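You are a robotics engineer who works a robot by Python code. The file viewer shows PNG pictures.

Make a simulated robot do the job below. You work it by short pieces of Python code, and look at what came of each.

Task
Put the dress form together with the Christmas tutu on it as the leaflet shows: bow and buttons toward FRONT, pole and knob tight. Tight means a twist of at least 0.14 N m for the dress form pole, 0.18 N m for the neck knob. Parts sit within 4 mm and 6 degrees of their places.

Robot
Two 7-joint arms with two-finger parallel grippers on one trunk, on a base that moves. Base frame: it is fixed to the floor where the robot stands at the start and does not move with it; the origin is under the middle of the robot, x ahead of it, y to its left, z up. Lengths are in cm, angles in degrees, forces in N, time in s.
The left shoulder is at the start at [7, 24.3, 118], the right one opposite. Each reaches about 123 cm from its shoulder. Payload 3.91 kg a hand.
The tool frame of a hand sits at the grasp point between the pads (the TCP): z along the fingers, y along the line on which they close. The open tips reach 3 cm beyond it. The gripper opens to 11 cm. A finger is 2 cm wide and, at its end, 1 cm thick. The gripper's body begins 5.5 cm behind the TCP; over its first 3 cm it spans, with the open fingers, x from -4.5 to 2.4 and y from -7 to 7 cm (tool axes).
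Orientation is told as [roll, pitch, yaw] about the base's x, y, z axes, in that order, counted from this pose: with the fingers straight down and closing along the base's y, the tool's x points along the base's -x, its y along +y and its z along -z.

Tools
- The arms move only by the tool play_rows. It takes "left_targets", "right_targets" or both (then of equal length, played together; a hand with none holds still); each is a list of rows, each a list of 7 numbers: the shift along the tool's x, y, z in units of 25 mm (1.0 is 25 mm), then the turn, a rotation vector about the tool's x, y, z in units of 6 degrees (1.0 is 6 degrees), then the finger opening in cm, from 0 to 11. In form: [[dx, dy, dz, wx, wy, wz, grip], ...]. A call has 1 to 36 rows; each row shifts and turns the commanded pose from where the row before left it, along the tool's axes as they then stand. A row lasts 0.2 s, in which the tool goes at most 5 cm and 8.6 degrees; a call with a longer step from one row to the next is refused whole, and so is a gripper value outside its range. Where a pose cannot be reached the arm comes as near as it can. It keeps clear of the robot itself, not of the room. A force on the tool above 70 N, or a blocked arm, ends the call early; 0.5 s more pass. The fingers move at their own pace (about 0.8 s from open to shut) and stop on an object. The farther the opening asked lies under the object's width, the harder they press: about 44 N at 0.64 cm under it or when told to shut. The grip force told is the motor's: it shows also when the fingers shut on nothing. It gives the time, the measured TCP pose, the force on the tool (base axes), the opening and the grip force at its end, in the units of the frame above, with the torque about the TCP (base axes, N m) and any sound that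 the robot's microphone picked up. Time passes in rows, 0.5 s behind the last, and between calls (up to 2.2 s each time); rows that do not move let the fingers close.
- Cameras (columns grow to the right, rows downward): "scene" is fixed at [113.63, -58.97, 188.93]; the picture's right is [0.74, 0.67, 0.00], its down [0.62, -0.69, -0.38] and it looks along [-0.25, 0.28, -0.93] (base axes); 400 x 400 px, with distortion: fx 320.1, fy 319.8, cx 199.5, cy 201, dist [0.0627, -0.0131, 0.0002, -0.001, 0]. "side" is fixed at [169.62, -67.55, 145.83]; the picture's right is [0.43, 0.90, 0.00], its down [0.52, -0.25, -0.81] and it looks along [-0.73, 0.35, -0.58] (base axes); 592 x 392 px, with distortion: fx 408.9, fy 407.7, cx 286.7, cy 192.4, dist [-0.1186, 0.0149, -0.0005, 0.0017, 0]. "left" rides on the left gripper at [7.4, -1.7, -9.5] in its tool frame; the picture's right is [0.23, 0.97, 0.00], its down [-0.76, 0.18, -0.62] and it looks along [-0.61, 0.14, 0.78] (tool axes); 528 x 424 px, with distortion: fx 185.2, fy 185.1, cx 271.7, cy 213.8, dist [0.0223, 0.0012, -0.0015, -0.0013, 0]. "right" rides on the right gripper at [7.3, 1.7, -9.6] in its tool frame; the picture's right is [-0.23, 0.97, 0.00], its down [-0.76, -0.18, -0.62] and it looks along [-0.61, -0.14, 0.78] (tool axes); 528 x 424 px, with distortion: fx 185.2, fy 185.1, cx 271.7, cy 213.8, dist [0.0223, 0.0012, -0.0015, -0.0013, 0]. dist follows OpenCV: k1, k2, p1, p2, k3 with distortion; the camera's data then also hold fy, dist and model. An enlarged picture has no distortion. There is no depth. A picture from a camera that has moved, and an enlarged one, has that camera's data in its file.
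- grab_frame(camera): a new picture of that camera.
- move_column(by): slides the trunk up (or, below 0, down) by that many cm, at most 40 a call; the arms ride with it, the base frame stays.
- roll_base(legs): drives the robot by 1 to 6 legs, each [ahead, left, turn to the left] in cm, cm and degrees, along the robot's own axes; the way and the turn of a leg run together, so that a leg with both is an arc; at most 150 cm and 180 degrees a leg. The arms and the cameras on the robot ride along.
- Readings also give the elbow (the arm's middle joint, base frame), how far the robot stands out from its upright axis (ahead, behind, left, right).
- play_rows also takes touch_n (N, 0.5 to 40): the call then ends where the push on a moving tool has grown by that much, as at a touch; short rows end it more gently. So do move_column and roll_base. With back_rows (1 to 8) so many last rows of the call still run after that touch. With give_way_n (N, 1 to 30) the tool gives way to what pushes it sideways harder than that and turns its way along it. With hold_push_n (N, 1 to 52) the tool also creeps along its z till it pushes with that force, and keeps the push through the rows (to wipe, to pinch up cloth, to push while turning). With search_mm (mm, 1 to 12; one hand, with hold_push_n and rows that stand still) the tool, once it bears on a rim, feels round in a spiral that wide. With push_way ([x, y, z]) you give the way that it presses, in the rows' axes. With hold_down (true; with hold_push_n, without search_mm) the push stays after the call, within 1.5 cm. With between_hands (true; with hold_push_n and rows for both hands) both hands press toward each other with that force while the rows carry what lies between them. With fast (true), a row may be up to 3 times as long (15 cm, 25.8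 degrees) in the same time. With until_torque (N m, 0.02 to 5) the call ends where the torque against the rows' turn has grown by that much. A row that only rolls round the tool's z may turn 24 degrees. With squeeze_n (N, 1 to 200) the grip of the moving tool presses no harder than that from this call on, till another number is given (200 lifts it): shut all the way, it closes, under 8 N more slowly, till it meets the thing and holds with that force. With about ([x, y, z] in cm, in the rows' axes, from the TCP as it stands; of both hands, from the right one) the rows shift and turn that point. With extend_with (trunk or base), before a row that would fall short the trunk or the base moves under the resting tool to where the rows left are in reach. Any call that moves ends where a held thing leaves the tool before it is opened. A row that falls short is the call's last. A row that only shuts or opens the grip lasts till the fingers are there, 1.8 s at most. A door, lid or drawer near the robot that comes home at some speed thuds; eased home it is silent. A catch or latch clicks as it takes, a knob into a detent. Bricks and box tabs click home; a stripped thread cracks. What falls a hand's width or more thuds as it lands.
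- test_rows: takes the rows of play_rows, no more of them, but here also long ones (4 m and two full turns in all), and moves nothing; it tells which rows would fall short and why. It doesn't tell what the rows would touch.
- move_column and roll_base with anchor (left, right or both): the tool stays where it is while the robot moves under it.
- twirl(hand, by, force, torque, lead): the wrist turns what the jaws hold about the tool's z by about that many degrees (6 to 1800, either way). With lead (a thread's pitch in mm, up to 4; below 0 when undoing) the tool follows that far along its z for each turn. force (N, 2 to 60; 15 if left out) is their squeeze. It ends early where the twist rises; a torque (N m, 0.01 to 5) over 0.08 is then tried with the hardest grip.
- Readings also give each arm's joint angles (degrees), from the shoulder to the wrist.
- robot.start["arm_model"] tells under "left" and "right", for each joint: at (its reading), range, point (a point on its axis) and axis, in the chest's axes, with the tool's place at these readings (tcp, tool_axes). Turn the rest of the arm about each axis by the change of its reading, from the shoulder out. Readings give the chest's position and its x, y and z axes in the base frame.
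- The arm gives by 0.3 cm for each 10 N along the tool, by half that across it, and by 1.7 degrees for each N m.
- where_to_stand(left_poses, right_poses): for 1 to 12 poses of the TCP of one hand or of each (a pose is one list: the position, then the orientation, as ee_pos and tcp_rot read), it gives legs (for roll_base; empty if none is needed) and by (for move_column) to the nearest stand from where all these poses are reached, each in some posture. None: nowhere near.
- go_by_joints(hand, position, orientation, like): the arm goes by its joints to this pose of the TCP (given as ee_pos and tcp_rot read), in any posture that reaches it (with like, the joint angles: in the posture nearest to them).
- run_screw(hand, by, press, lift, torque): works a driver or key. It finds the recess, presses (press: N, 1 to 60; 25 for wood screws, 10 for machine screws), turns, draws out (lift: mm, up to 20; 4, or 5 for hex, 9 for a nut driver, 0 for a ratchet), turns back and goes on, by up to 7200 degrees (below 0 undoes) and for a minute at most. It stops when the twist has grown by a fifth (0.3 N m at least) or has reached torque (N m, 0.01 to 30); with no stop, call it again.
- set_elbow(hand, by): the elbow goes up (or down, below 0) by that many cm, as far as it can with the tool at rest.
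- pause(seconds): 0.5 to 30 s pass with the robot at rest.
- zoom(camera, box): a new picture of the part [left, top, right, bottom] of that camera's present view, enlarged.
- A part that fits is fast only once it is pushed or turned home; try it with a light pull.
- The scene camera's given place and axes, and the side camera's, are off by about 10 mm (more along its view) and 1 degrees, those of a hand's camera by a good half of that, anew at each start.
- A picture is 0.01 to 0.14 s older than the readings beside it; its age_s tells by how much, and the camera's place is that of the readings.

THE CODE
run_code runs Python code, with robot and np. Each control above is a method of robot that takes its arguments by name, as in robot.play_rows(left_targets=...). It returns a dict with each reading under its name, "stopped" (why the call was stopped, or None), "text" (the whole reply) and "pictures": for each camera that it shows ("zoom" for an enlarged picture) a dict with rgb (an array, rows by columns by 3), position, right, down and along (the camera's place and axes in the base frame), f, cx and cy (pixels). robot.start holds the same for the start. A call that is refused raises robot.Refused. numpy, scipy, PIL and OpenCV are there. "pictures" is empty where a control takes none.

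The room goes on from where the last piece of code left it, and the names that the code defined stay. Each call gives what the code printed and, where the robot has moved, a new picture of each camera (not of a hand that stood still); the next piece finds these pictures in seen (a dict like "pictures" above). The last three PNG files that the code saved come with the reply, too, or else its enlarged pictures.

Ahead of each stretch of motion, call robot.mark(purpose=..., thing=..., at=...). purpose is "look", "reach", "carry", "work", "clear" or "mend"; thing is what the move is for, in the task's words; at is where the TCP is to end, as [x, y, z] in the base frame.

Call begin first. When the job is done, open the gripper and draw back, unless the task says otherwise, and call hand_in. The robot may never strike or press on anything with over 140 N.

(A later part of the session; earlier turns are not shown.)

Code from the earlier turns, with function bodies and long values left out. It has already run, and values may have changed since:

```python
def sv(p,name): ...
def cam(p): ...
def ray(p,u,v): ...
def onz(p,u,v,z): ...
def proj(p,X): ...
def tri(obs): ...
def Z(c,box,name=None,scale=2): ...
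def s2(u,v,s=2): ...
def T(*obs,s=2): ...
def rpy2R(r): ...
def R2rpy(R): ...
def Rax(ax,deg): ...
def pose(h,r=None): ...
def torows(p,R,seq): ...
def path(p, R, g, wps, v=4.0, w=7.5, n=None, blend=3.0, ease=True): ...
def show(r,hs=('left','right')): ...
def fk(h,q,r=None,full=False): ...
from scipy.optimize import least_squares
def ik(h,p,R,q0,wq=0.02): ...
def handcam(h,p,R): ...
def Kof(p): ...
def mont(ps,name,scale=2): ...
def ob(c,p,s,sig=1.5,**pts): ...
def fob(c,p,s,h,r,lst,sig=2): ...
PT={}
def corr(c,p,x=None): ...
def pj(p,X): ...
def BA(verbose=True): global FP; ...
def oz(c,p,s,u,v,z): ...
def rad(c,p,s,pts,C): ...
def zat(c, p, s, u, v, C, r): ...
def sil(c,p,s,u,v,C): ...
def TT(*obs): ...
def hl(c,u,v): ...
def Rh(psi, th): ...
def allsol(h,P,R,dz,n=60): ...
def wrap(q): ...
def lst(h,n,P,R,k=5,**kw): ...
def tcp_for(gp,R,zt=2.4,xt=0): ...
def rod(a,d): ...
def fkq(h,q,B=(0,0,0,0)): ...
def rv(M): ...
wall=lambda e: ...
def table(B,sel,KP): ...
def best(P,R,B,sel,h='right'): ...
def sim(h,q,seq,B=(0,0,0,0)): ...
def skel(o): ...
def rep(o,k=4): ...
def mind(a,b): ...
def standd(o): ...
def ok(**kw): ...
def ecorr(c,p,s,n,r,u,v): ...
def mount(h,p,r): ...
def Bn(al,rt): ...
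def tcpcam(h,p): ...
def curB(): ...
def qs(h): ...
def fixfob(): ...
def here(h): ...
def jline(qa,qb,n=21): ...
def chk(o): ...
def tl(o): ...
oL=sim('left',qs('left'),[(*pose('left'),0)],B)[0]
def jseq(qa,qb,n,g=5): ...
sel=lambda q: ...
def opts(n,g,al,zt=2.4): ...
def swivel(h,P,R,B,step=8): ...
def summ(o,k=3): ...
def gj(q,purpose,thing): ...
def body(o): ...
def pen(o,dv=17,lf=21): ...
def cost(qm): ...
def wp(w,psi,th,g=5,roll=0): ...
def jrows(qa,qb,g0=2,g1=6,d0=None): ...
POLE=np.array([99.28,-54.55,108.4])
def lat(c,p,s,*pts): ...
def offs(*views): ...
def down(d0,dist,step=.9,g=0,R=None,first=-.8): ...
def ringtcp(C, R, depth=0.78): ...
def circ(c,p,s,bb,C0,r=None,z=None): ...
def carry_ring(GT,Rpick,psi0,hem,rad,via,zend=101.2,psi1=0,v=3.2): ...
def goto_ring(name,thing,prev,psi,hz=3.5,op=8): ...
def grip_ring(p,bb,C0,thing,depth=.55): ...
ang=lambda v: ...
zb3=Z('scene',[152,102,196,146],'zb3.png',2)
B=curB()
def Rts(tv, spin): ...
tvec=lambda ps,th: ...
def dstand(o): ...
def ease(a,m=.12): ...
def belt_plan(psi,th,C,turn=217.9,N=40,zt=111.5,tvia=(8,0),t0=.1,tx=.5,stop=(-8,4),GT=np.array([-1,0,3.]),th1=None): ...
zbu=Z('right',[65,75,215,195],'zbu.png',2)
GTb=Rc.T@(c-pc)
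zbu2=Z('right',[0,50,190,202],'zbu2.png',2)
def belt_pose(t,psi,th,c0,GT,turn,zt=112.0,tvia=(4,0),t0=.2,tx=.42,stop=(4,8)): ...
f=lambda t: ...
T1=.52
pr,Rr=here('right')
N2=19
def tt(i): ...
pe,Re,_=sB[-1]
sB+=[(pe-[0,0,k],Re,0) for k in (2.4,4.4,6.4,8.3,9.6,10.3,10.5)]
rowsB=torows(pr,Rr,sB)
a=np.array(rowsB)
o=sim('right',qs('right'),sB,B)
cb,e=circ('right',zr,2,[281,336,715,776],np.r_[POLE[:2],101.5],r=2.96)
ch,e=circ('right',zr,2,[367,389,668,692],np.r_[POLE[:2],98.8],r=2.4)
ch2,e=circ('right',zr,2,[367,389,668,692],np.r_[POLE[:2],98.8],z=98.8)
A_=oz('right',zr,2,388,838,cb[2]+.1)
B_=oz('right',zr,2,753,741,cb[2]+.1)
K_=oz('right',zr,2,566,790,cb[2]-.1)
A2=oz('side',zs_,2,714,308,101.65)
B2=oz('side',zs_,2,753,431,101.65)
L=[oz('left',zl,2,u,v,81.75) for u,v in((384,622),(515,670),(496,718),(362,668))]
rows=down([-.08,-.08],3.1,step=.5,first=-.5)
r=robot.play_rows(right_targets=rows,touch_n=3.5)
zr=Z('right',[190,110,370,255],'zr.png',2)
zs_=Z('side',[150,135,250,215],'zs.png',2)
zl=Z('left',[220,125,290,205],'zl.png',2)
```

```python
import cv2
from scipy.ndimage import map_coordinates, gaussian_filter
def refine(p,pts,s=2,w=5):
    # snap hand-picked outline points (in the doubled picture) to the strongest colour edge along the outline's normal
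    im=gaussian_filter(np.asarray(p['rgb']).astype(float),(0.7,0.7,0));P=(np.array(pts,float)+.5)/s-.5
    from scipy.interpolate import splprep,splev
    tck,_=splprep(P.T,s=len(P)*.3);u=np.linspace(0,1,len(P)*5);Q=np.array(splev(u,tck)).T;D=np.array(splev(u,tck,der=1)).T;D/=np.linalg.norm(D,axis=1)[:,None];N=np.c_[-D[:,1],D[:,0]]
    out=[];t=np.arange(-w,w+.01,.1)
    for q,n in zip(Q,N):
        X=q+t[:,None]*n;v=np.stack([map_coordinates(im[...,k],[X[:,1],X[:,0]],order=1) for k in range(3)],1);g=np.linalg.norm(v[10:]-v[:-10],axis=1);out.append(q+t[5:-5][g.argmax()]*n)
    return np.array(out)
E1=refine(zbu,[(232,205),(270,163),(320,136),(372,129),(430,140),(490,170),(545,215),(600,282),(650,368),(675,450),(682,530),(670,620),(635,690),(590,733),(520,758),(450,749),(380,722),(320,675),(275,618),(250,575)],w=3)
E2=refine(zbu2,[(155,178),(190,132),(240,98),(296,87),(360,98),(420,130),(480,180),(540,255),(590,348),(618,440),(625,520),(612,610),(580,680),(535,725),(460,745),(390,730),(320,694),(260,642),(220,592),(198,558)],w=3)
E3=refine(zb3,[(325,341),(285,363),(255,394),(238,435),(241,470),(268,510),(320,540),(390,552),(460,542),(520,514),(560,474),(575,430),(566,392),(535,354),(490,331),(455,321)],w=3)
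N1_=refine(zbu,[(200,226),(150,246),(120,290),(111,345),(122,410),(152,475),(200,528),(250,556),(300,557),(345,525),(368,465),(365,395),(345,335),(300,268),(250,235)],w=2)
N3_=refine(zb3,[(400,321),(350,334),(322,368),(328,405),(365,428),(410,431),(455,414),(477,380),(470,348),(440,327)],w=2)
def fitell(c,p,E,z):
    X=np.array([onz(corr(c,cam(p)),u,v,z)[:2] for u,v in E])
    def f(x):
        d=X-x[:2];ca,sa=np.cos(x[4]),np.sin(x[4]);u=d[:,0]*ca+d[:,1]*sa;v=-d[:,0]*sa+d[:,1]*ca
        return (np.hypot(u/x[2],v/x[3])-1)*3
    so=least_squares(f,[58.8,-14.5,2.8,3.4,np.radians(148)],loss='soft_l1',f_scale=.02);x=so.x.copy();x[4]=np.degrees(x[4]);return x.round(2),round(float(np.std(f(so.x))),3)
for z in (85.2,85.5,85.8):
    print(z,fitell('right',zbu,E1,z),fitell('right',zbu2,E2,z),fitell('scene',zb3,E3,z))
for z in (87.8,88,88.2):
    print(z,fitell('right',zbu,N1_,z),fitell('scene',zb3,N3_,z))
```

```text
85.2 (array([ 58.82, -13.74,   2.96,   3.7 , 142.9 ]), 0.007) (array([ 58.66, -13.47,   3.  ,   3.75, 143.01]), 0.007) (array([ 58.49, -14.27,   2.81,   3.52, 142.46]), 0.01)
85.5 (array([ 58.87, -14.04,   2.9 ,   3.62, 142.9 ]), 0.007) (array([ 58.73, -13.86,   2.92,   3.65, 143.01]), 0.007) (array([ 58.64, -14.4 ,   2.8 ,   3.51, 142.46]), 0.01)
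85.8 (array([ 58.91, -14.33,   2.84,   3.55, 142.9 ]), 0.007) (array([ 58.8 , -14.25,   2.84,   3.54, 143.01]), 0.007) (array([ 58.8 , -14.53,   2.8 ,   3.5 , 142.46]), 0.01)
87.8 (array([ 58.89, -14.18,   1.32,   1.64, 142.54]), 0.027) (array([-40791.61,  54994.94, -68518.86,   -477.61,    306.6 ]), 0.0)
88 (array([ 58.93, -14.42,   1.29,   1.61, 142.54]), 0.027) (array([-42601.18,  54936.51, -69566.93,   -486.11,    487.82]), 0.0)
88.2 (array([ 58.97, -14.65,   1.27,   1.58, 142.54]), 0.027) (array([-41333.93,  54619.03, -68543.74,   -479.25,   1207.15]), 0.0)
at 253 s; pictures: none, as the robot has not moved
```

```python
PT['bust']=np.array([58.86,-14.5,88.05]);BU0=142.8;FR=81.9
def spath(p0,tv0,sp0,g0,wps,v=4.0,w=7.8,blend=3.0,n=None):
    # like path(), but orientation is (tilt vector, unwrapped spin): wps = (pos, tv, spin, grip)
    X=np.array([np.r_[p0,tv0,sp0,g0]]+[np.r_[a,b,c,d] for a,b,c,d in wps],float);D=np.diff(X,axis=0)
    c=np.r_[0,np.cumsum(np.maximum(np.maximum(np.linalg.norm(D[:,:3],axis=1)/v,np.linalg.norm(D[:,3:6],axis=1)/w),1e-3))];L=c[-1]
    N=n or int(np.ceil(L+2));t=np.arange(1,N+1)-.5;s=np.cumsum(np.minimum(1,np.minimum(t,N-t)/2));s=s/s[-1]*L;out=[]
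    for x in s:
        h=min(blend/v,x,L-x);xs=np.clip(x+np.linspace(-h,h,9),0,L);y=np.array([np.interp(xs,c,X[:,k]).mean() for k in range(7)])
        out.append((y[:3],Rts(y[3:5],y[5]),float(y[6])))
    return out
def brief(tag,o):
    K=np.vstack([skel(x)[:30] for x in o]);Q=np.array([x[0] for x in o])
    print(tag,'n',len(o),'wall',round(min(wall(x) for x in K),1),'q2',Q[:,1].min().round(),Q[:,1].max().round(),'q6',Q[:,5].min().round(),'left',min(mind(x,oL) for x in o),'end',Q[-1].round(),o[-1][1].round(),'err',round(max(x[2] for x in o),1))
pr,Rr=pose('right');tv0=tvec(254.6,31);O=(0,0);PX=POLE[:2]
for sp,spw in((232.8,172),(52.8,20)):
    q=qs('right');pb=PT['bust']+[0,0,2]
    s=spath(pr,tv0,254.6,7.4,[(pr+[1,3.5,2],tv0,254.6,7.4),(pr+[1,10,6],tv0*.6,254.6+(sp-254.6)*.1,7),(pr+[-6,16,5],O,254.6+(sp-254.6)*.6,6),(pb+[0,0,7],O,sp,5),(pb,O,sp,5)]);o=sim('right',q,s,B);brief('to bust',o)
    s=spath(pb,O,sp,0,[(pb+[1,-1,4],O,sp,0),(np.r_[86,-42,116],O,sp-55,0),(np.r_[PX,119],O,sp-61,0),(np.r_[PX,108.6],O,sp-61,0)]);o=sim('right',o[-1][0],s,B);brief('bust in',o)
    pw=PT['washer']+[0,0,2.4]
    s=spath(np.r_[PX,108.6],O,sp-61,0,[(np.r_[PX,113],O,sp-61,0),(np.r_[88,-50,110],O,sp-61,0),(pw+[0,0,5],O,spw,0),(pw,O,spw,0)]);o=sim('right',o[-1][0],s,B);brief('to washer',o)
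    s=spath(pw,O,spw,0,[(pw+[0,0,3],O,spw,0),(np.r_[88,-50,110],O,spw,0),(np.r_[PX,113],O,spw,0),(np.r_[PX,110],O,spw,0)]);o=sim('right',o[-1][0],s,B);brief('washer in',o)
    pk=PT['knob']+[0,0,1]
    s=spath(np.r_[PX,110],O,spw,0,[(np.r_[PX,113],O,spw,0),(np.r_[88,-52,110],O,spw,0),(pk+[0,0,5],O,spw,0),(pk,O,spw,0)]);o=sim('right',o[-1][0],s,B);brief('to knob',o)
for P_,nm in((PT['bust']+[0,0,2],'bust'),(PT['knob']+[0,0,1],'knob'),(np.r_[PX,119],'pole')):
    print(nm)
    sw=swivel('right',P_,Rh(232.8,0),B)
    for w_,e_ in [x for x in sw if x[0][5]<0 and abs(x[0][0]-50)<100][::3]: print('  ',w_.round().tolist(),e_.round().tolist(),round(wall(e_)))
```

```text
to bust n 21 wall 8.6 q2 28.0 35.0 q6 -109.0 left 23 end [  18.   31.  -42.  114.   35. -102.   -4.] [ 25. -50. 101.] err 0.0
bust in n 22 wall 7.5 q2 31.0 36.0 q6 -115.0 left 27 end [ 58.  31. -29.  49.  42. -99.   7.] [ 50. -51. 123.] err 0.0
to washer n 18 wall -1.6 q2 32.0 44.0 q6 -108.0 left 36 end [  2.  42. -22. 108.  39. -91.  36.] [ 13. -59. 105.] err 0.0
washer in n 17 wall -1.3 q2 32.0 43.0 q6 -107.0 left 36 end [  58.   32.  -29.   50.   42. -100.    7.] [ 50. -51. 123.] err 0.0
to knob n 17 wall -6.1 q2 32.0 49.0 q6 -107.0 left 38 end [ -3.  48. -15. 107.  44. -87.  30.] [ 10. -63. 108.] err 0.0
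to bust n 32 wall 14.7 q2 20.0 28.0 q6 -115.0 left 23 end [  11.   24.  -32.  114.   27. -108.  167.] [ 21. -44.  97.] err 0.0
bust in n 22 wall 15.2 q2 -7.0 24.0 q6 -113.0 left 28 end [ 62.   1.  46.  49. -39. -99. 154.] [ 57. -28. 122.] err 12.0
to washer n 18 wall 16.1 q2 -23.0 1.0 q6 -112.0 left 32 end [  11.  -23.   39.  108.  -25. -101.  117.] [20. -5. 96.] err 0.0
washer in n 17 wall 16.1 q2 -23.0 4.0 q6 -115.0 left 34 end [  60.    4.   38.   50.  -31. -103.  128.] [ 56. -30. 121.] err 0.0
to knob n 17 wall 16.1 q2 -18.0 4.0 q6 -115.0 left 34 end [  15.  -18.   46.  107.  -23. -103.  110.] [ 24. -10.  96.] err 0.0
bust
   [96.0, 26.0, -145.0, 114.0, 69.0, -41.0, 41.0] [58.0, -46.0, 148.0] 19
   [87.0, 35.0, -131.0, 114.0, 66.0, -53.0, 35.0] [54.0, -53.0, 140.0] 11
   [75.0, 41.0, -115.0, 114.0, 63.0, -64.0, 29.0] [49.0, -57.0, 133.0] 6
   [62.0, 44.0, -99.0, 114.0, 58.0, -73.0, 23.0] [44.0, -59.0, 126.0] 4
   [49.0, 45.0, -83.0, 114.0, 54.0, -81.0, 17.0] [39.0, -60.0, 119.0] 3
   [36.0, 42.0, -67.0, 114.0, 48.0, -90.0, 10.0] [34.0, -58.0, 112.0] 4
   [24.0, 37.0, -52.0, 114.0, 41.0, -98.0, 2.0] [28.0, -54.0, 105.0] 7
   [15.0, 28.0, -38.0, 114.0, 32.0, -105.0, -8.0] [23.0, -48.0, 99.0] 12
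   [8.0, 18.0, -27.0, 114.0, 21.0, -111.0, -19.0] [18.0, -40.0, 95.0] 19
   [3.0, 8.0, -17.0, 114.0, 9.0, -114.0, -33.0] [14.0, -30.0, 92.0] 28
   [1.0, -0.0, -11.0, 114.0, -0.0, -114.0, -42.0] [13.0, -23.0, 92.0] 35
   [0.0, -8.0, -5.0, 114.0, -9.0, -114.0, -51.0] [12.0, -16.0, 92.0] 42
   [0.0, -12.0, -2.0, 114.0, -13.0, -113.0, -56.0] [12.0, -13.0, 93.0] 45
   [0.0, -20.0, 4.0, 114.0, -21.0, -111.0, -65.0] [12.0, -6.0, 95.0] 52
knob
   [92.0, 60.0, -146.0, 107.0, 69.0, -38.0, 4.0] [37.0, -70.0, 144.0] -8
   [80.0, 66.0, -129.0, 107.0, 67.0, -46.0, -1.0] [32.0, -72.0, 139.0] -11
   [67.0, 69.0, -111.0, 107.0, 65.0, -52.0, -5.0] [28.0, -73.0, 135.0] -12
   [52.0, 70.0, -93.0, 107.0, 63.0, -57.0, -8.0] [25.0, -74.0, 132.0] -13
   [37.0, 69.0, -75.0, 107.0, 61.0, -62.0, -11.0] [22.0, -74.0, 128.0] -13
   [23.0, 67.0, -57.0, 107.0, 58.0, -68.0, -14.0] [19.0, -73.0, 124.0] -13
   [10.0, 62.0, -40.0, 107.0, 54.0, -74.0, -19.0] [16.0, -71.0, 119.0] -12
   [1.0, 54.0, -23.0, 107.0, 49.0, -82.0, -26.0] [12.0, -67.0, 113.0] -8
   [-4.0, 42.0, -10.0, 107.0, 40.0, -91.0, -35.0] [9.0, -60.0, 105.0] -2
   [-5.0, 30.0, 1.0, 107.0, 30.0, -99.0, -46.0] [7.0, -51.0, 99.0] 7
   [-4.0, 19.0, 10.0, 107.0, 20.0, -104.0, -57.0] [8.0, -42.0, 95.0] 16
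   [-3.0, 13.0, 14.0, 107.0, 14.0, -106.0, -63.0] [9.0, -38.0, 93.0] 20
   [-1.0, 7.0, 20.0, 107.0, 7.0, -107.0, -70.0] [10.0, -32.0, 92.0] 26
   [1.0, 2.0, 24.0, 107.0, 2.0, -108.0, -76.0] [12.0, -28.0, 92.0] 31
   [4.0, -4.0, 29.0, 107.0, -5.0, -108.0, -84.0] [15.0, -22.0, 92.0] 36
   [7.0, -8.0, 34.0, 107.0, -11.0, -107.0, -89.0] [17.0, -18.0, 93.0] 40
   [11.0, -14.0, 40.0, 107.0, -17.0, -105.0, -96.0] [20.0, -14.0, 94.0] 45
   [14.0, -17.0, 45.0, 107.0, -22.0, -103.0, -102.0] [23.0, -11.0, 95.0] 49
   [20.0, -22.0, 52.0, 107.0, -28.0, -100.0, -108.0] [27.0, -7.0, 98.0] 53
   [85.0, -17.0, 135.0, 107.0, -67.0, -48.0, -154.0] [60.0, -11.0, 138.0] 54
pole
   [107.0, 35.0, -144.0, 53.0, 130.0, -66.0, -50.0] [53.0, -54.0, 156.0] 10
   [105.0, 37.0, -138.0, 53.0, 125.0, -68.0, -49.0] [52.0, -55.0, 154.0] 9
   [102.0, 40.0, -127.0, 53.0, 116.0, -72.0, -46.0] [51.0, -57.0, 152.0] 7
   [99.0, 41.0, -121.0, 53.0, 111.0, -74.0, -45.0] [51.0, -57.0, 150.0] 7
   [95.0, 43.0, -110.0, 53.0, 103.0, -78.0, -44.0] [50.0, -58.0, 148.0] 6
   [92.0, 43.0, -103.0, 53.0, 98.0, -81.0, -44.0] [50.0, -59.0, 146.0] 5
   [87.0, 44.0, -92.0, 53.0, 91.0, -84.0, -43.0] [50.0, -59.0, 143.0] 5
   [83.0, 44.0, -85.0, 53.0, 86.0, -87.0, -43.0] [50.0, -59.0, 141.0] 5
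   [79.0, 43.0, -74.0, 53.0, 79.0, -91.0, -44.0] [49.0, -59.0, 138.0] 5
   [76.0, 42.0, -67.0, 53.0, 74.0, -93.0, -45.0] [49.0, -58.0, 136.0] 6
   [71.0, 41.0, -57.0, 53.0, 66.0, -97.0, -46.0] [49.0, -57.0, 133.0] 7
   [69.0, 39.0, -50.0, 53.0, 61.0, -99.0, -47.0] [50.0, -56.0, 132.0] 8
   [65.0, 36.0, -40.0, 53.0, 52.0, -103.0, -50.0] [50.0, -54.0, 129.0] 9
   [63.0, 34.0, -33.0, 53.0, 47.0, -105.0, -51.0] [50.0, -53.0, 128.0] 11
   [61.0, 31.0, -24.0, 53.0, 38.0, -108.0, -55.0] [51.0, -51.0, 126.0] 13
   [60.0, 28.0, -18.0, 53.0, 31.0, -109.0, -57.0] [51.0, -49.0, 124.0] 15
   [59.0, 25.0, -9.0, 53.0, 22.0, -111.0, -61.0] [52.0, -46.0, 123.0] 18
   [59.0, 22.0, -3.0, 53.0, 15.0, -112.0, -64.0] [53.0, -44.0, 122.0] 20
   [59.0, 18.0, 5.0, 53.0, 5.0, -113.0, -69.0] [54.0, -41.0, 122.0] 23
   [59.0, 15.0, 11.0, 53.0, -1.0, -113.0, -72.0] [55.0, -39.0, 122.0] 25
   [60.0, 11.0, 19.0, 53.0, -12.0, -113.0, -77.0] [56.0, -36.0, 122.0] 28
   [61.0, 9.0, 24.0, 53.0, -18.0, -112.0, -80.0] [56.0, -34.0, 123.0] 30
   [63.0, 5.0, 33.0, 53.0, -28.0, -110.0, -84.0] [57.0, -31.0, 124.0] 33
   [65.0, 3.0, 38.0, 53.0, -35.0, -109.0, -87.0] [58.0, -29.0, 125.0] 35
   [68.0, -0.0, 47.0, 53.0, -44.0, -106.0, -90.0] [59.0, -27.0, 127.0] 38
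   [73.0, -4.0, 62.0, 53.0, -60.0, -100.0, -95.0] [61.0, -24.0, 131.0] 41
   [80.0, -7.0, 78.0, 53.0, -75.0, -93.0, -98.0] [62.0, -22.0, 137.0] 43
   [87.0, -7.0, 93.0, 53.0, -90.0, -85.0, -99.0] [62.0, -21.0, 142.0] 44
   [94.0, -6.0, 109.0, 53.0, -104.0, -77.0, -98.0] [62.0, -22.0, 148.0] 43
   [101.0, -3.0, 124.0, 53.0, -120.0, -70.0, -95.0] [62.0, -25.0, 153.0] 40
   [106.0, 2.0, 139.0, 53.0, -136.0, -64.0, -90.0] [61.0, -29.0, 157.0] 37
at 253 s; pictures: none, as the robot has not moved
```

```python
sp=142.8
for spw,spk in ((82,82),(82,60)):
    q=qs('right');pb=PT['bust']+[0,0,2]
    s=spath(pr,tv0,254.6,7.4,[(pr+[1,3.5,2],tv0,254.6,7.4),(pr+[1,11,6],tv0*.6,235,7),(pr+[-14,22,3],O,180,6),(pb+[0,0,7],O,sp,5),(pb,O,sp,5)]);o=sim('right',q,s,B);brief('to bust',o)
    s=spath(pb,O,sp,0,[(pb+[1,-1,3],O,sp,0),(np.r_[80,-36,104],O,sp-35,0),(np.r_[93,-48,119],O,sp-61,0),(np.r_[PX,119.3],O,sp-61,0),(np.r_[PX,108.6],O,sp-61,0)]);o=sim('right',o[-1][0],s,B);brief('bust in',o);rep(o,3)
    pw=PT['washer']+[0,0,2.4]
    s=spath(np.r_[PX,108.6],O,sp-61,0,[(np.r_[PX,113],O,sp-61,0),(np.r_[88,-50,110],O,sp-61,0),(pw+[0,0,5],O,spw,0),(pw,O,spw,0)]);o=sim('right',o[-1][0],s,B);brief('to washer',o)
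    s=spath(pw,O,spw,0,[(pw+[0,0,3],O,spw,0),(np.r_[88,-50,110],O,spw,0),(np.r_[PX,113],O,spw,0),(np.r_[PX,110],O,spw,0)]);o=sim('right',o[-1][0],s,B);brief('washer in',o)
    pk=PT['knob']+[0,0,1]
    s=spath(np.r_[PX,110],O,spw,0,[(np.r_[PX,113],O,spw,0),(np.r_[88,-52,110],O,spw,0),(pk+[0,0,5],O,spk,0),(pk,O,spk,0)]);o=sim('right',o[-1][0],s,B);brief('to knob',o)
```

```text
to bust n 24 wall 14.2 q2 24.0 29.0 q6 -115.0 left 22 end [  11.   24.  -32.  114.   27. -108.   77.] [ 20. -44.  97.] err 0.0
bust in n 22 wall 10.4 q2 24.0 33.0 q6 -115.0 left 28 end [  57.   30.  -25.   49.   38. -100.   95.] [ 50. -50. 122.] err 0.0
   0 [11, 24, -32, 114, 27, -109, 77] [21.0, -44.0, 97.0] err 0.0
   3 [16, 24, -25, 111, 31, -113, 80] [25.0, -45.0, 99.0] err 0.0
   6 [22, 26, -19, 104, 33, -114, 85] [30.0, -47.0, 101.0] err 0.0
   9 [30, 28, -16, 94, 35, -115, 91] [35.0, -48.0, 105.0] err 0.0
   12 [41, 32, -20, 85, 41, -114, 101] [41.0, -52.0, 113.0] err 0.0
   15 [53, 33, -22, 71, 41, -114, 105] [47.0, -52.0, 120.0] err 0.0
   18 [60, 31, -25, 53, 39, -106, 97] [50.0, -51.0, 125.0] err 0.0
   21 [57, 30, -25, 49, 38, -100, 95] [50.0, -50.0, 122.0] err 0.0
to washer n 18 wall 1.1 q2 30.0 39.0 q6 -110.0 left 36 end [ -0.  38. -17. 108.  36. -94. 122.] [ 11. -57. 102.] err 0.0
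washer in n 17 wall 1.4 q2 30.0 39.0 q6 -109.0 left 36 end [  57.   30.  -25.   50.   38. -101.   96.] [ 50. -50. 123.] err 0.0
to knob n 17 wall -3.2 q2 31.0 45.0 q6 -109.0 left 38 end [ -4.  43. -10. 107.  41. -91. 117.] [  9. -61. 106.] err 0.0
to bust n 24 wall 14.2 q2 24.0 29.0 q6 -115.0 left 22 end [  11.   24.  -32.  114.   27. -108.   77.] [ 20. -44.  97.] err 0.0
bust in n 22 wall 10.4 q2 24.0 33.0 q6 -115.0 left 28 end [  57.   30.  -25.   49.   38. -100.   95.] [ 50. -50. 122.] err 0.0
   0 [11, 24, -32, 114, 27, -109, 77] [21.0, -44.0, 97.0] err 0.0
   3 [16, 24, -25, 111, 31, -113, 80] [25.0, -45.0, 99.0] err 0.0
   6 [22, 26, -19, 104, 33, -114, 85] [30.0, -47.0, 101.0] err 0.0
   9 [30, 28, -16, 94, 35, -115, 91] [35.0, -48.0, 105.0] err 0.0
   12 [41, 32, -20, 85, 41, -114, 101] [41.0, -52.0, 113.0] err 0.0
   15 [53, 33, -22, 71, 41, -114, 105] [47.0, -52.0, 120.0] err 0.0
   18 [60, 31, -25, 53, 39, -106, 97] [50.0, -51.0, 125.0] err 0.0
   21 [57, 30, -25, 49, 38, -100, 95] [50.0, -50.0, 122.0] err 0.0
to washer n 18 wall 1.1 q2 30.0 39.0 q6 -110.0 left 36 end [ -0.  38. -17. 108.  36. -94. 122.] [ 11. -57. 102.] err 0.0
washer in n 17 wall 1.4 q2 30.0 39.0 q6 -109.0 left 36 end [  57.   30.  -25.   50.   38. -101.   96.] [ 50. -50. 123.] err 0.0
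to knob n 17 wall -0.4 q2 31.0 41.0 q6 -109.0 left 38 end [ -5.  38.  -6. 107.  37. -94. 135.] [  8. -57. 103.] err 0.0
at 253 s; pictures: none, as the robot has not moved
```

```python
for tl,spw,spk in ((20,60,50),(30,70,60)):
    F=np.array([tl,0.]);F2=np.array([14,0.])
    q=qs('right');pb=PT['bust']+[0,0,2]
    s=spath(pr,tv0,254.6,7.4,[(pr+[1,3.5,1.5],tv0,254.6,7.4),(pr+[0,11,4],tv0*.6+F*.5,238,7),(pr+[-16,23,1],F,195,6),(pb+[2,-2,8],F*.5,sp+10,5),(pb+[0,0,4],O,sp,5),(pb,O,sp,5)]);o=sim('right',q,s,B);brief('to bust',o)
    s=spath(pb,O,sp,0,[(pb+[1,-1,3],F2*.3,sp,0),(np.r_[80,-34,106],F2*1.3,sp-30,0),(np.r_[93,-48,118],F2*.7,sp-55,0),(np.r_[PX,119.3],O,sp-61,0),(np.r_[PX,108.6],O,sp-61,0)]);o=sim('right',o[-1][0],s,B);brief('bust in',o);rep(o,4)
    pw=PT['washer']+[0,0,2.4]
    s=spath(np.r_[PX,108.6],O,sp-61,0,[(np.r_[PX,113],O,sp-61,0),(np.r_[88,-50,110],F2,sp-66,0),(pw+[0,0,5],O,spw,0),(pw,O,spw,0)]);o=sim('right',o[-1][0],s,B);brief('to washer',o)
    s=spath(pw,O,spw,0,[(pw+[0,0,3],O,spw,0),(np.r_[88,-50,110],F2,spw,0),(np.r_[PX,113],O,spw,0),(np.r_[PX,110],O,spw,0)]);o=sim('right',o[-1][0],s,B);brief('washer in',o)
    pk=PT['knob']+[0,0,1]
    s=spath(np.r_[PX,110],O,spw,0,[(np.r_[PX,113],O,spw,0),(np.r_[88,-52,110],F2,spw,0),(pk+[0,0,5],O,spk,0),(pk,O,spk,0)]);o=sim('right',o[-1][0],s,B);brief('to knob',o)
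```

```text
to bust n 22 wall 9.1 q2 16.0 34.0 q6 -115.0 left 23 end [   6.   16.  -24.  114.   18. -112.   67.] [ 17. -37.  94.] err 0.0
bust in n 22 wall 16.1 q2 16.0 20.0 q6 -114.0 left 30 end [  54.   20.   -0.   49.   12. -104.   85.] [ 51. -43. 119.] err 0.0
   0 [7, 16, -24, 114, 18, -112, 67] [17.0, -38.0, 94.0] err 0.0
   4 [12, 17, -15, 114, 18, -110, 70] [22.0, -39.0, 96.0] err 0.0
   8 [21, 17, -6, 106, 18, -107, 74] [29.0, -40.0, 98.0] err 0.0
   12 [34, 18, 0, 92, 18, -112, 81] [40.0, -41.0, 105.0] err 0.0
   16 [51, 20, 1, 67, 14, -114, 86] [50.0, -43.0, 117.0] err 0.0
   20 [55, 20, 0, 50, 12, -105, 85] [52.0, -43.0, 119.0] err 0.0
   21 [54, 20, 0, 49, 12, -104, 85] [51.0, -43.0, 119.0] err 0.0
to washer n 18 wall 16.1 q2 6.0 20.0 q6 -114.0 left 38 end [  -2.    6.   11.  108.    6. -107.  111.] [ 10. -30.  92.] err 0.0
washer in n 17 wall 16.1 q2 6.0 18.0 q6 -113.0 left 38 end [  55.   18.    5.   50.    6. -106.  104.] [ 52. -41. 119.] err 0.0
to knob n 17 wall 16.1 q2 7.0 18.0 q6 -114.0 left 38 end [  -1.    7.   19.  107.    8. -107.  113.] [ 10. -32.  92.] err 0.0
to bust n 24 wall 7.6 q2 14.0 36.0 q6 -115.0 left 24 end [   6.   14.  -23.  114.   17. -112.   66.] [ 17. -36.  94.] err 0.0
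bust in n 22 wall 16.1 q2 15.0 20.0 q6 -115.0 left 30 end [  54.   19.    1.   49.   10. -104.   84.] [ 52. -42. 119.] err 0.0
   0 [6, 15, -22, 114, 16, -112, 66] [17.0, -37.0, 94.0] err 0.0
   4 [12, 16, -14, 114, 17, -111, 69] [22.0, -38.0, 95.0] err 0.0
   8 [20, 16, -5, 106, 17, -107, 73] [29.0, -39.0, 98.0] err 0.0
   12 [34, 16, 2, 92, 16, -112, 79] [40.0, -40.0, 105.0] err 0.0
   16 [52, 19, 3, 67, 12, -114, 85] [50.0, -42.0, 116.0] err 0.0
   20 [55, 19, 1, 50, 10, -105, 84] [52.0, -42.0, 119.0] err 0.0
   21 [54, 19, 1, 49, 10, -104, 84] [52.0, -42.0, 119.0] err 0.0
to washer n 18 wall 16.1 q2 7.0 19.0 q6 -114.0 left 38 end [  -2.    7.   10.  108.    7. -106.  102.] [  9. -31.  92.] err 0.0
washer in n 17 wall 16.1 q2 7.0 18.0 q6 -112.0 left 38 end [  55.   18.    4.   50.    8. -106.   95.] [ 52. -41. 119.] err 0.0
to knob n 17 wall 16.1 q2 9.0 18.0 q6 -114.0 left 38 end [  -1.    9.   18.  107.    9. -107.  105.] [ 10. -33.  92.] err 0.0
at 253 s; pictures: none, as the robot has not moved
```

```python
pr,Rr=here('right');F=np.array([20,0.]);pb=PT['bust']+[0,0,2];PG=pb+[0,0,2.6]
s=spath(pr,tv0,254.6,7.2,[(pr+[.9,3.3,1.8],tv0,254.6,7.2),(pr+[2,10,4],tv0*.75+F*.3,240,7),(pr+[0,17,4],tv0*.3+F*.8,200,6.5),(pr+[-20,29,-3],F,160,5.5),(PG+[2,-1.5,2],F*.35,sp+3,5),(PG,O,sp,5)],w=8);o=sim('right',qs('right'),s,B);brief('to bust',o);rep(o,3)
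rows=torows(pr,Rr,s);a=np.array(rows);print((np.linalg.norm(a[:,:3],axis=1)*2.5).max().round(1),(np.linalg.norm(a[:,3:6],axis=1)*6).max().round(1))
# clearance of the hand (fingers and body) from pole, belt and skirt
def handpts(p,R,g):
    P=[[x,sg*(g/2+t),z] for x in(-1,1) for sg in(-1,1) for t in(0,1.2) for z in(3,0,-3)]+[[x,y,z] for x in(-4.5,2.4) for y in np.linspace(-7,7,15) for z in(-5.5,-8.5)]+[[7.3+i,1.7+j,-9.6+k] for i in(-2,2) for j in(-2,2) for k in (-2,1)]
    return p+np.array(P)@R.T
def clr(s,prof):
    # prof: list of (radius,zlow,zhigh) round the pole's axis; least distance of the hand from them per row
    out=[]
    for p,R,g in s:
        P=handpts(p,R,g);rr=np.linalg.norm(P[:,:2]-PX,axis=1)
        out.append(min(np.hypot(np.maximum(rr-a,0),np.maximum(np.maximum(zl-P[:,2],P[:,2]-zh),0)).min() for a,zl,zh in prof))
    return np.round(out,1)
print(clr(s,[(.6,90,108.4),(3,90,99),(8,90,96.5)]))
bow=np.array([np.r_[PX+3.4*tvec(82,1)+k*tvec(172,1),99.0] for k in np.linspace(-2.7,2.7,9)])
print([np.linalg.norm(handpts(*x)[:,None]-bow[None],axis=2).min().round(1) for x in s[:8]],ok(right_targets=rows))
```

```text
to bust n 24 wall 14.5 q2 16.0 28.0 q6 -115.0 left 21 end [   8.   16.  -24.  116.   19. -115.   68.] [ 18. -37.  94.] err 0.0
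   0 [63, 28, -56, 42, 31, -96, -67] [53.0, -47.0, 125.0] err 0.0
   3 [61, 28, -50, 51, 32, -98, -50] [52.0, -47.0, 124.0] err 0.0
   6 [56, 28, -43, 60, 32, -95, -27] [50.0, -47.0, 120.0] err 0.0
   9 [49, 28, -35, 69, 31, -92, -5] [47.0, -47.0, 116.0] err 0.0
   12 [37, 28, -28, 86, 29, -94, 20] [40.0, -48.0, 108.0] err 0.0
   15 [24, 25, -23, 100, 24, -94, 41] [31.0, -46.0, 102.0] err 0.0
   18 [16, 22, -22, 110, 21, -102, 54] [25.0, -43.0, 98.0] err 0.0
   21 [9, 18, -24, 117, 19, -110, 65] [19.0, -40.0, 95.0] err 0.0
   23 [8, 16, -24, 116, 19, -115, 68] [18.0, -37.0, 94.0] err 0.0
3.8 8.1
[ 0.5  1.7  3.6  5.1  6.2  7.   7.1  7.4  7.6  7.8  8.2  9.8 11.9 14.8
 18.1 20.9 23.9 27.3 30.7 34.3 38.  41.4 43.4 43.9]
[np.float64(2.4), np.float64(0.8), np.float64(2.9), np.float64(4.8), np.float64(6.2), np.float64(6.8), np.float64(7.4), np.float64(8.1)] True
at 253 s; pictures: scene, side
```

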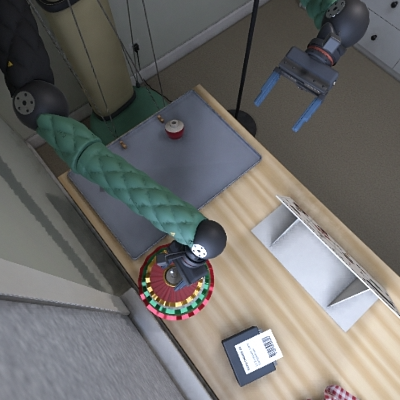

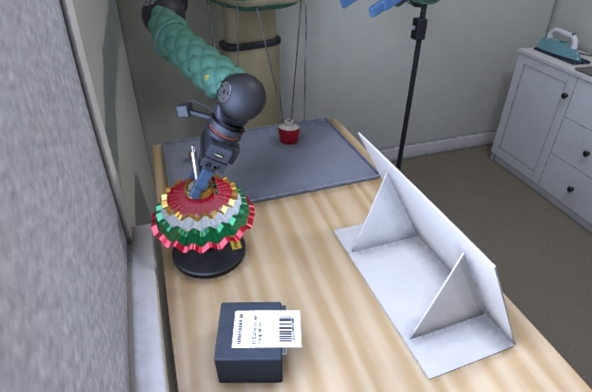

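```python
PG=pb+[0,0,2.2]
s=spath(pr,tv0,254.6,7.2,[(pr+[.55,2.0,3.0],tv0,254.6,7.2),(pr+[2,10,4.5],tv0*.75+F*.3,240,7),(pr+[0,17,4],tv0*.3+F*.8,200,6.5),(pr+[-20,29,-3],F,160,5.5),(PG+[2,-1.5,2],F*.35,sp+3,5),(PG,O,sp,5)],w=8,blend=2);o=sim('right',qs('right'),s,B);brief('to bust',o)
rows=torows(pr,Rr,s);print([np.linalg.norm(handpts(*x)[:,None]-bow[None],axis=2).min().round(1) for x in s[:5]],clr(s,[(.6,90,108.4),(3,90,99),(8,90,96.5)])[:5])
if ok(right_targets=rows):
    robot.mark(purpose='clear',thing='belt',at=(pr+[2,10,4.5]).round(1).tolist())
    robot.play_rows(right_targets=[[0,0,0,0,0,0,7.2]])
    robot.mark(purpose='reach',thing='bust',at=PG.round(1).tolist())
    r=robot.play_rows(right_targets=rows);show(r,['right'])
    zr=Z('right',[190,110,370,255],'zr.png',2);zs_=Z('side',[150,135,250,215],'zs.png',2)
```

```text
to bust n 24 wall 14.5 q2 16.0 29.0 q6 -114.0 left 21 end [   7.   16.  -24.  115.   19. -114.   68.] [ 18. -37.  94.] err 0.0
[np.float64(2.8), np.float64(2.1), np.float64(3.5), np.float64(5.4), np.float64(6.6)] [0.5 2.1 4.  5.7 6.6]
t 260.0 stopped None
right [58.71, -14.29, 92.07] [0.3, 0.2, -37.2] F [0.6, 0.1, -0.2] T [0.03, -0.01, -0.02] open 5.03 gf 0.1 
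   q [6.9, 15.2, -23.3, 115.6, 18.4, -114.2, 67.5] elbow [16.57, -36.98, 94.06]
   right joints allow a turn about the tool's z of: [110.0, -280.0] | stops so far: 1 | chest [1.38, -0.11, 145.72]
at 260 s; pictures: scene, right, side, zr.png, zs.png
```

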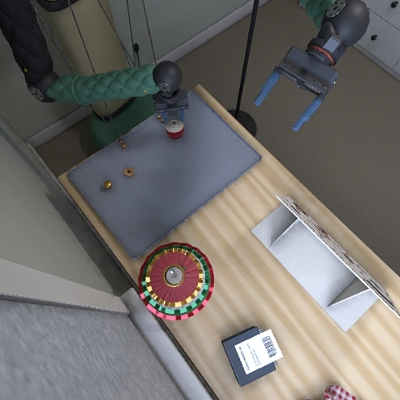

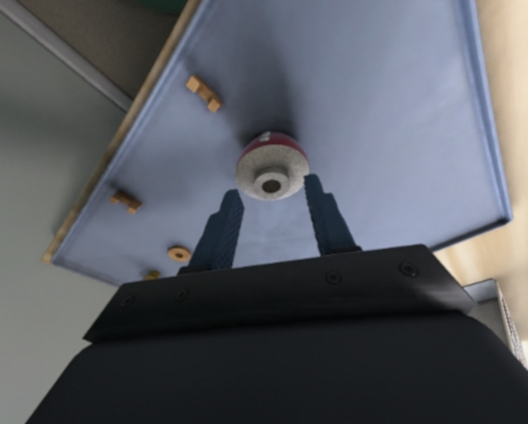

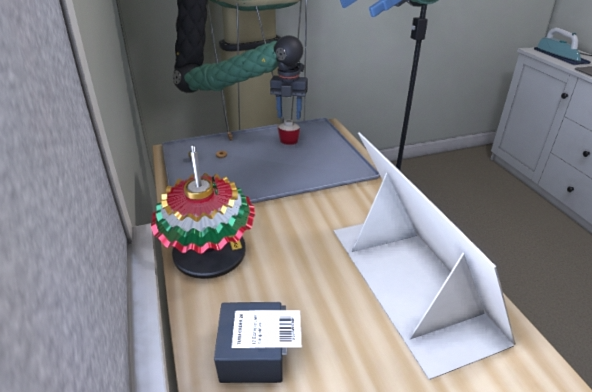

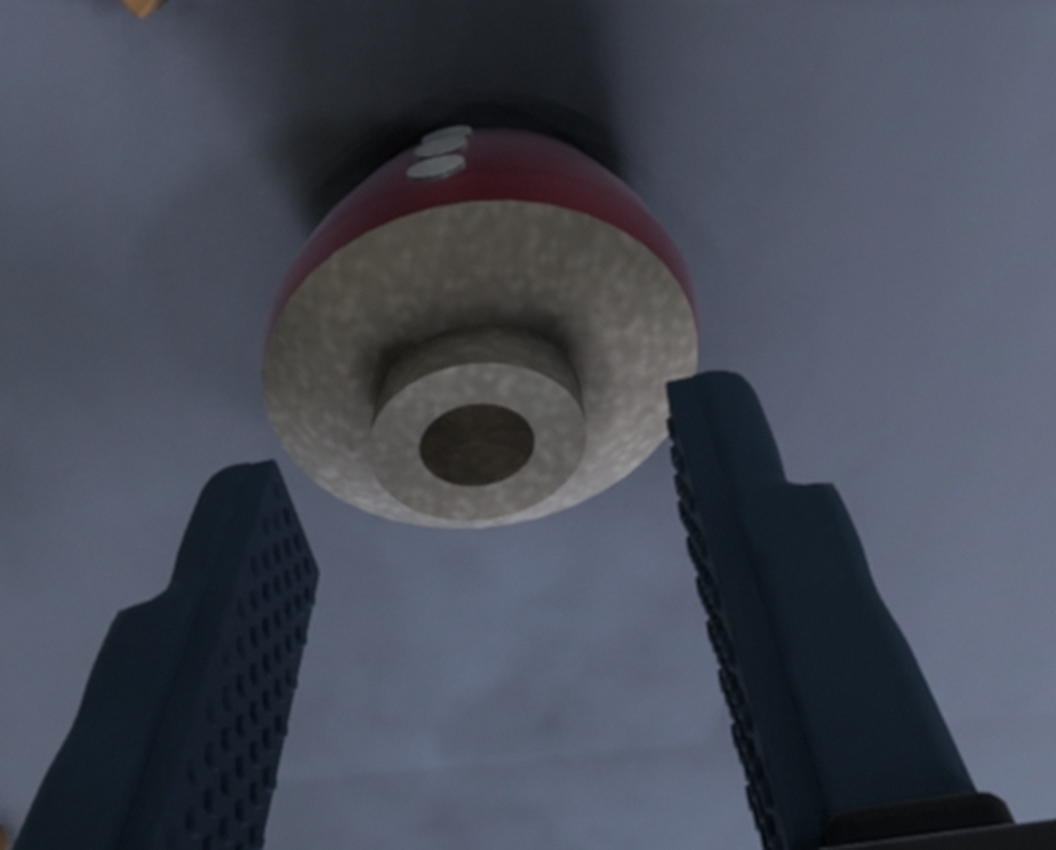

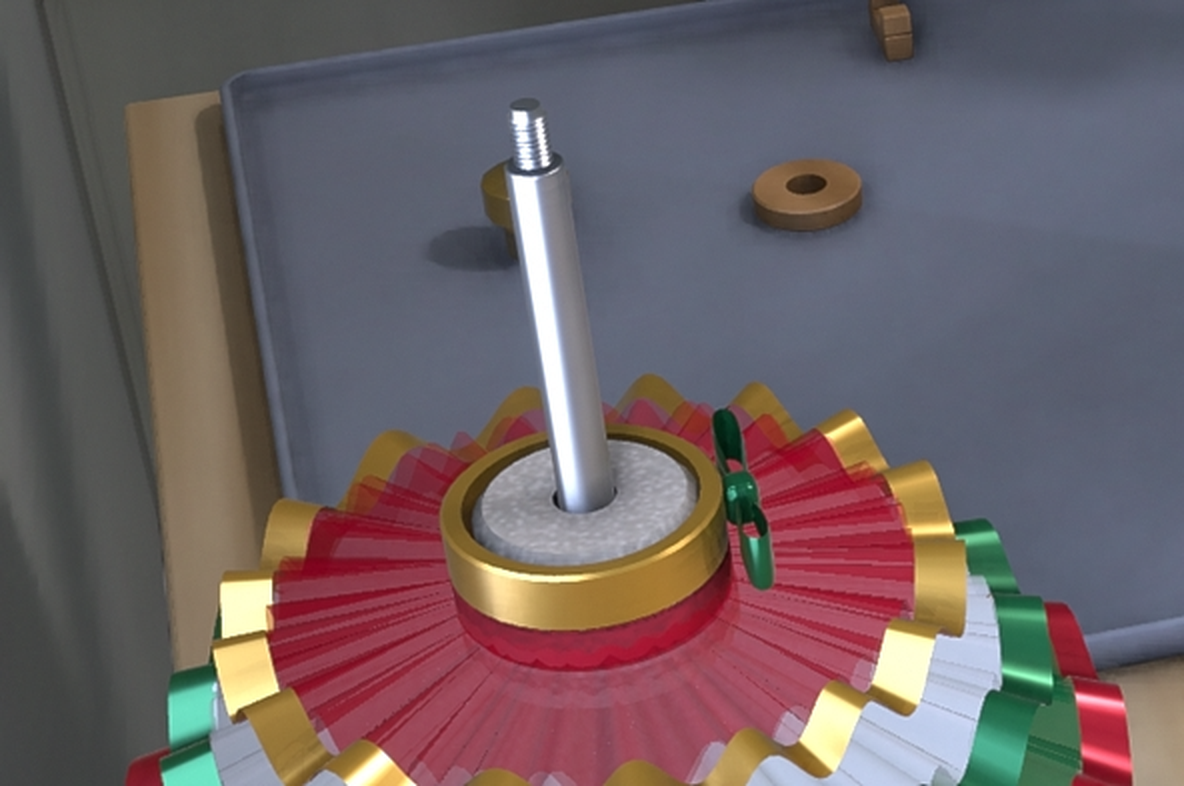

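```python
pc,Rc=tcpcam('right',zr)
H_=refine(zr,[(478,404),(450,410),(428,426),(420,448),(430,470),(455,483),(485,484),(515,473),(533,452),(530,426),(510,409),(485,404)],w=1.5)
E4=refine(zr,[(300,470),(272,425),(263,370),(275,315),(320,265),(390,222),(470,201),(550,204),(620,232),(675,280),(697,340),(692,372)],w=2)
def fitell(c,p,E,z,x0=(2.8,3.4),ph=143):
    X=np.array([onz(corr(c,cam(p)),u,v,z)[:2] for u,v in E])
    def f(x):
        d=X-x[:2];ca,sa=np.cos(x[4]),np.sin(x[4]);u=d[:,0]*ca+d[:,1]*sa;v=-d[:,0]*sa+d[:,1]*ca
        return (np.hypot(u/x[2],v/x[3])-1)*x0[0]
    so=least_squares(f,[*X.mean(0),*x0,np.radians(ph)],loss='soft_l1',f_scale=.02);x=so.x.copy();x[4]=np.degrees(x[4]);return x.round(2),round(float(np.std(f(so.x))),3)
for z in(87.8,88.0,88.2):print(z,fitell('right',zr,H_,z,(.7,.8)))
for z in(85.6,85.85,86.1):print(z,fitell('right',zr,E4,z))
def btn(c,p,s,u,v,C,r):
    z=zat(c,p,s,u,v,C,r);X=oz(c,p,s,u,v,z);return round(ang(X-np.r_[C[:2],0]),1),z
Cb=fitell('right',zr,E4,85.85)[0][:2];print([btn('right',zr,2,u,v,Cb,r_) for (u,v),r_ in(((436,167),2.95),((441,147),2.7))],pc)
zs_=Z('side',[262,104,318,150],'zs.png',2)
```

```text
87.8 (array([ 58.83, -14.56,   0.68,   0.85, 142.23]), 0.006)
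88.0 (array([ 58.76, -14.47,   0.67,   0.83, 142.23]), 0.006)
88.2 (array([ 58.69, -14.38,   0.66,   0.82, 142.23]), 0.006)
85.6 (array([ 58.84, -14.59,   2.83,   3.55, 142.64]), 0.013)
85.85 (array([ 58.76, -14.49,   2.79,   3.5 , 142.64]), 0.013)
86.1 (array([ 58.68, -14.4 ,   2.74,   3.44, 142.64]), 0.013)
[(142.6, 84.47), (143.8, 82.42)] [ 58.76870599 -14.36764749  92.13278713]
at 260 s; pictures: zs.png
```

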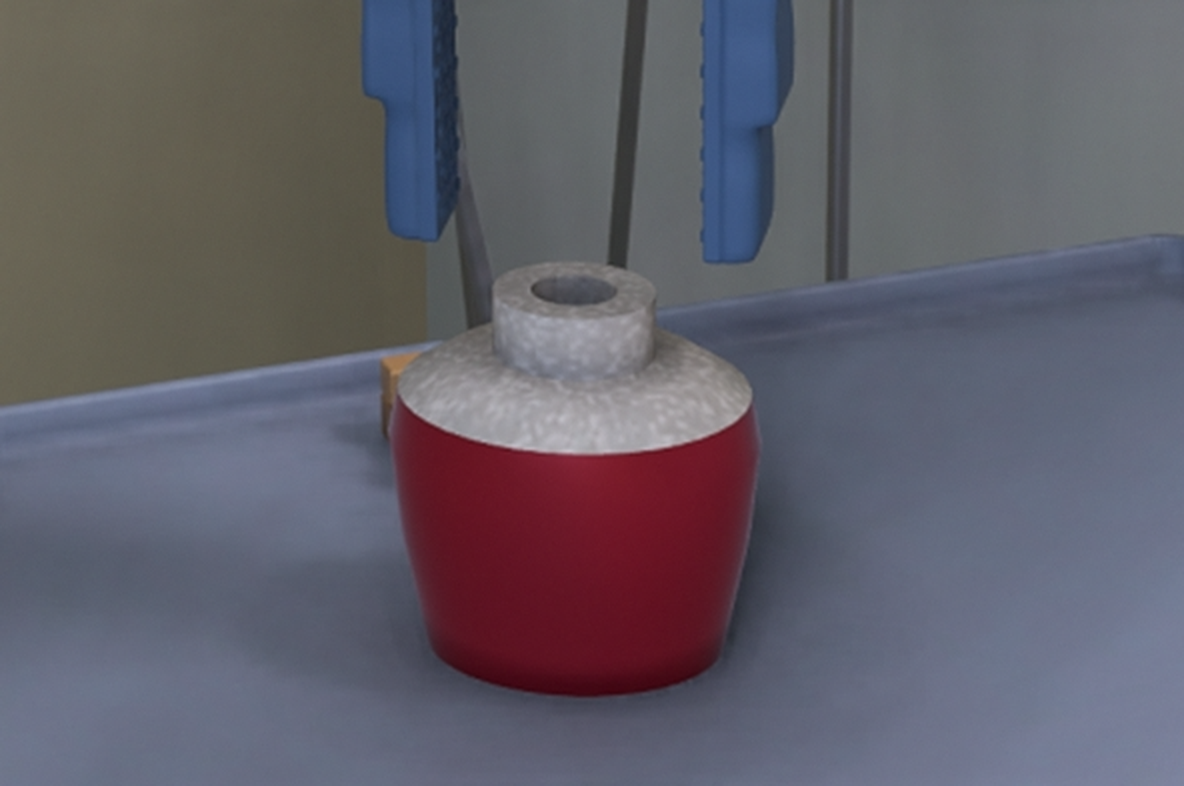

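```python
d=np.array([0.0,-0.11,-2.15]);zs=[.3,.65,.88,1]
seq=[(pc+[d[0]*min(1,2*z),d[1]*min(1,2*z),d[2]*z],Rc,5-.9*min(1,1.5*z)) for z in zs]
robot.mark(purpose='reach',thing='bust',at=(pc+d).round(1).tolist())
r=robot.play_rows(right_targets=torows(pc,Rc,seq),touch_n=3);show(r,['right'])
r=robot.play_rows(right_targets=[[0]*7],squeeze_n=22);show(r,['right'])
zr=Z('right',[190,110,370,255],'zr.png',2);zs_=Z('side',[262,104,318,150],'zs.png',2)
```

```text
t 261.6 stopped None
right [58.95, -14.66, 89.92] [0.2, 0.1, -37.2] F [-0.6, 0.1, 0.6] T [0.02, 0.02, -0.02] open 4.17 gf 0.0 
   q [6.2, 15.4, -23.5, 113.7, 17.8, -111.6, 66.9] elbow [16.04, -37.23, 93.69]
   right joints allow a turn about the tool's z of: [80.0, -280.0] | stops so far: 1 | chest [1.38, -0.12, 145.72]
t 262.6 stopped None
right [58.94, -14.64, 89.97] [0.2, 0.4, -37.3] F [-0.8, 0.1, 0.7] T [-0.02, 0.04, -0.01] open 3.15 gf 19.5 
   q [6.2, 15.4, -23.5, 113.6, 18.0, -111.9, 66.9] elbow [16.24, -37.11, 93.74]
   right joints allow a turn about the tool's z of: [80.0, -280.0] | stops so far: 1 | chest [1.36, -0.12, 145.72]
at 263 s; pictures: scene, right, side, zr.png, zs.png
```

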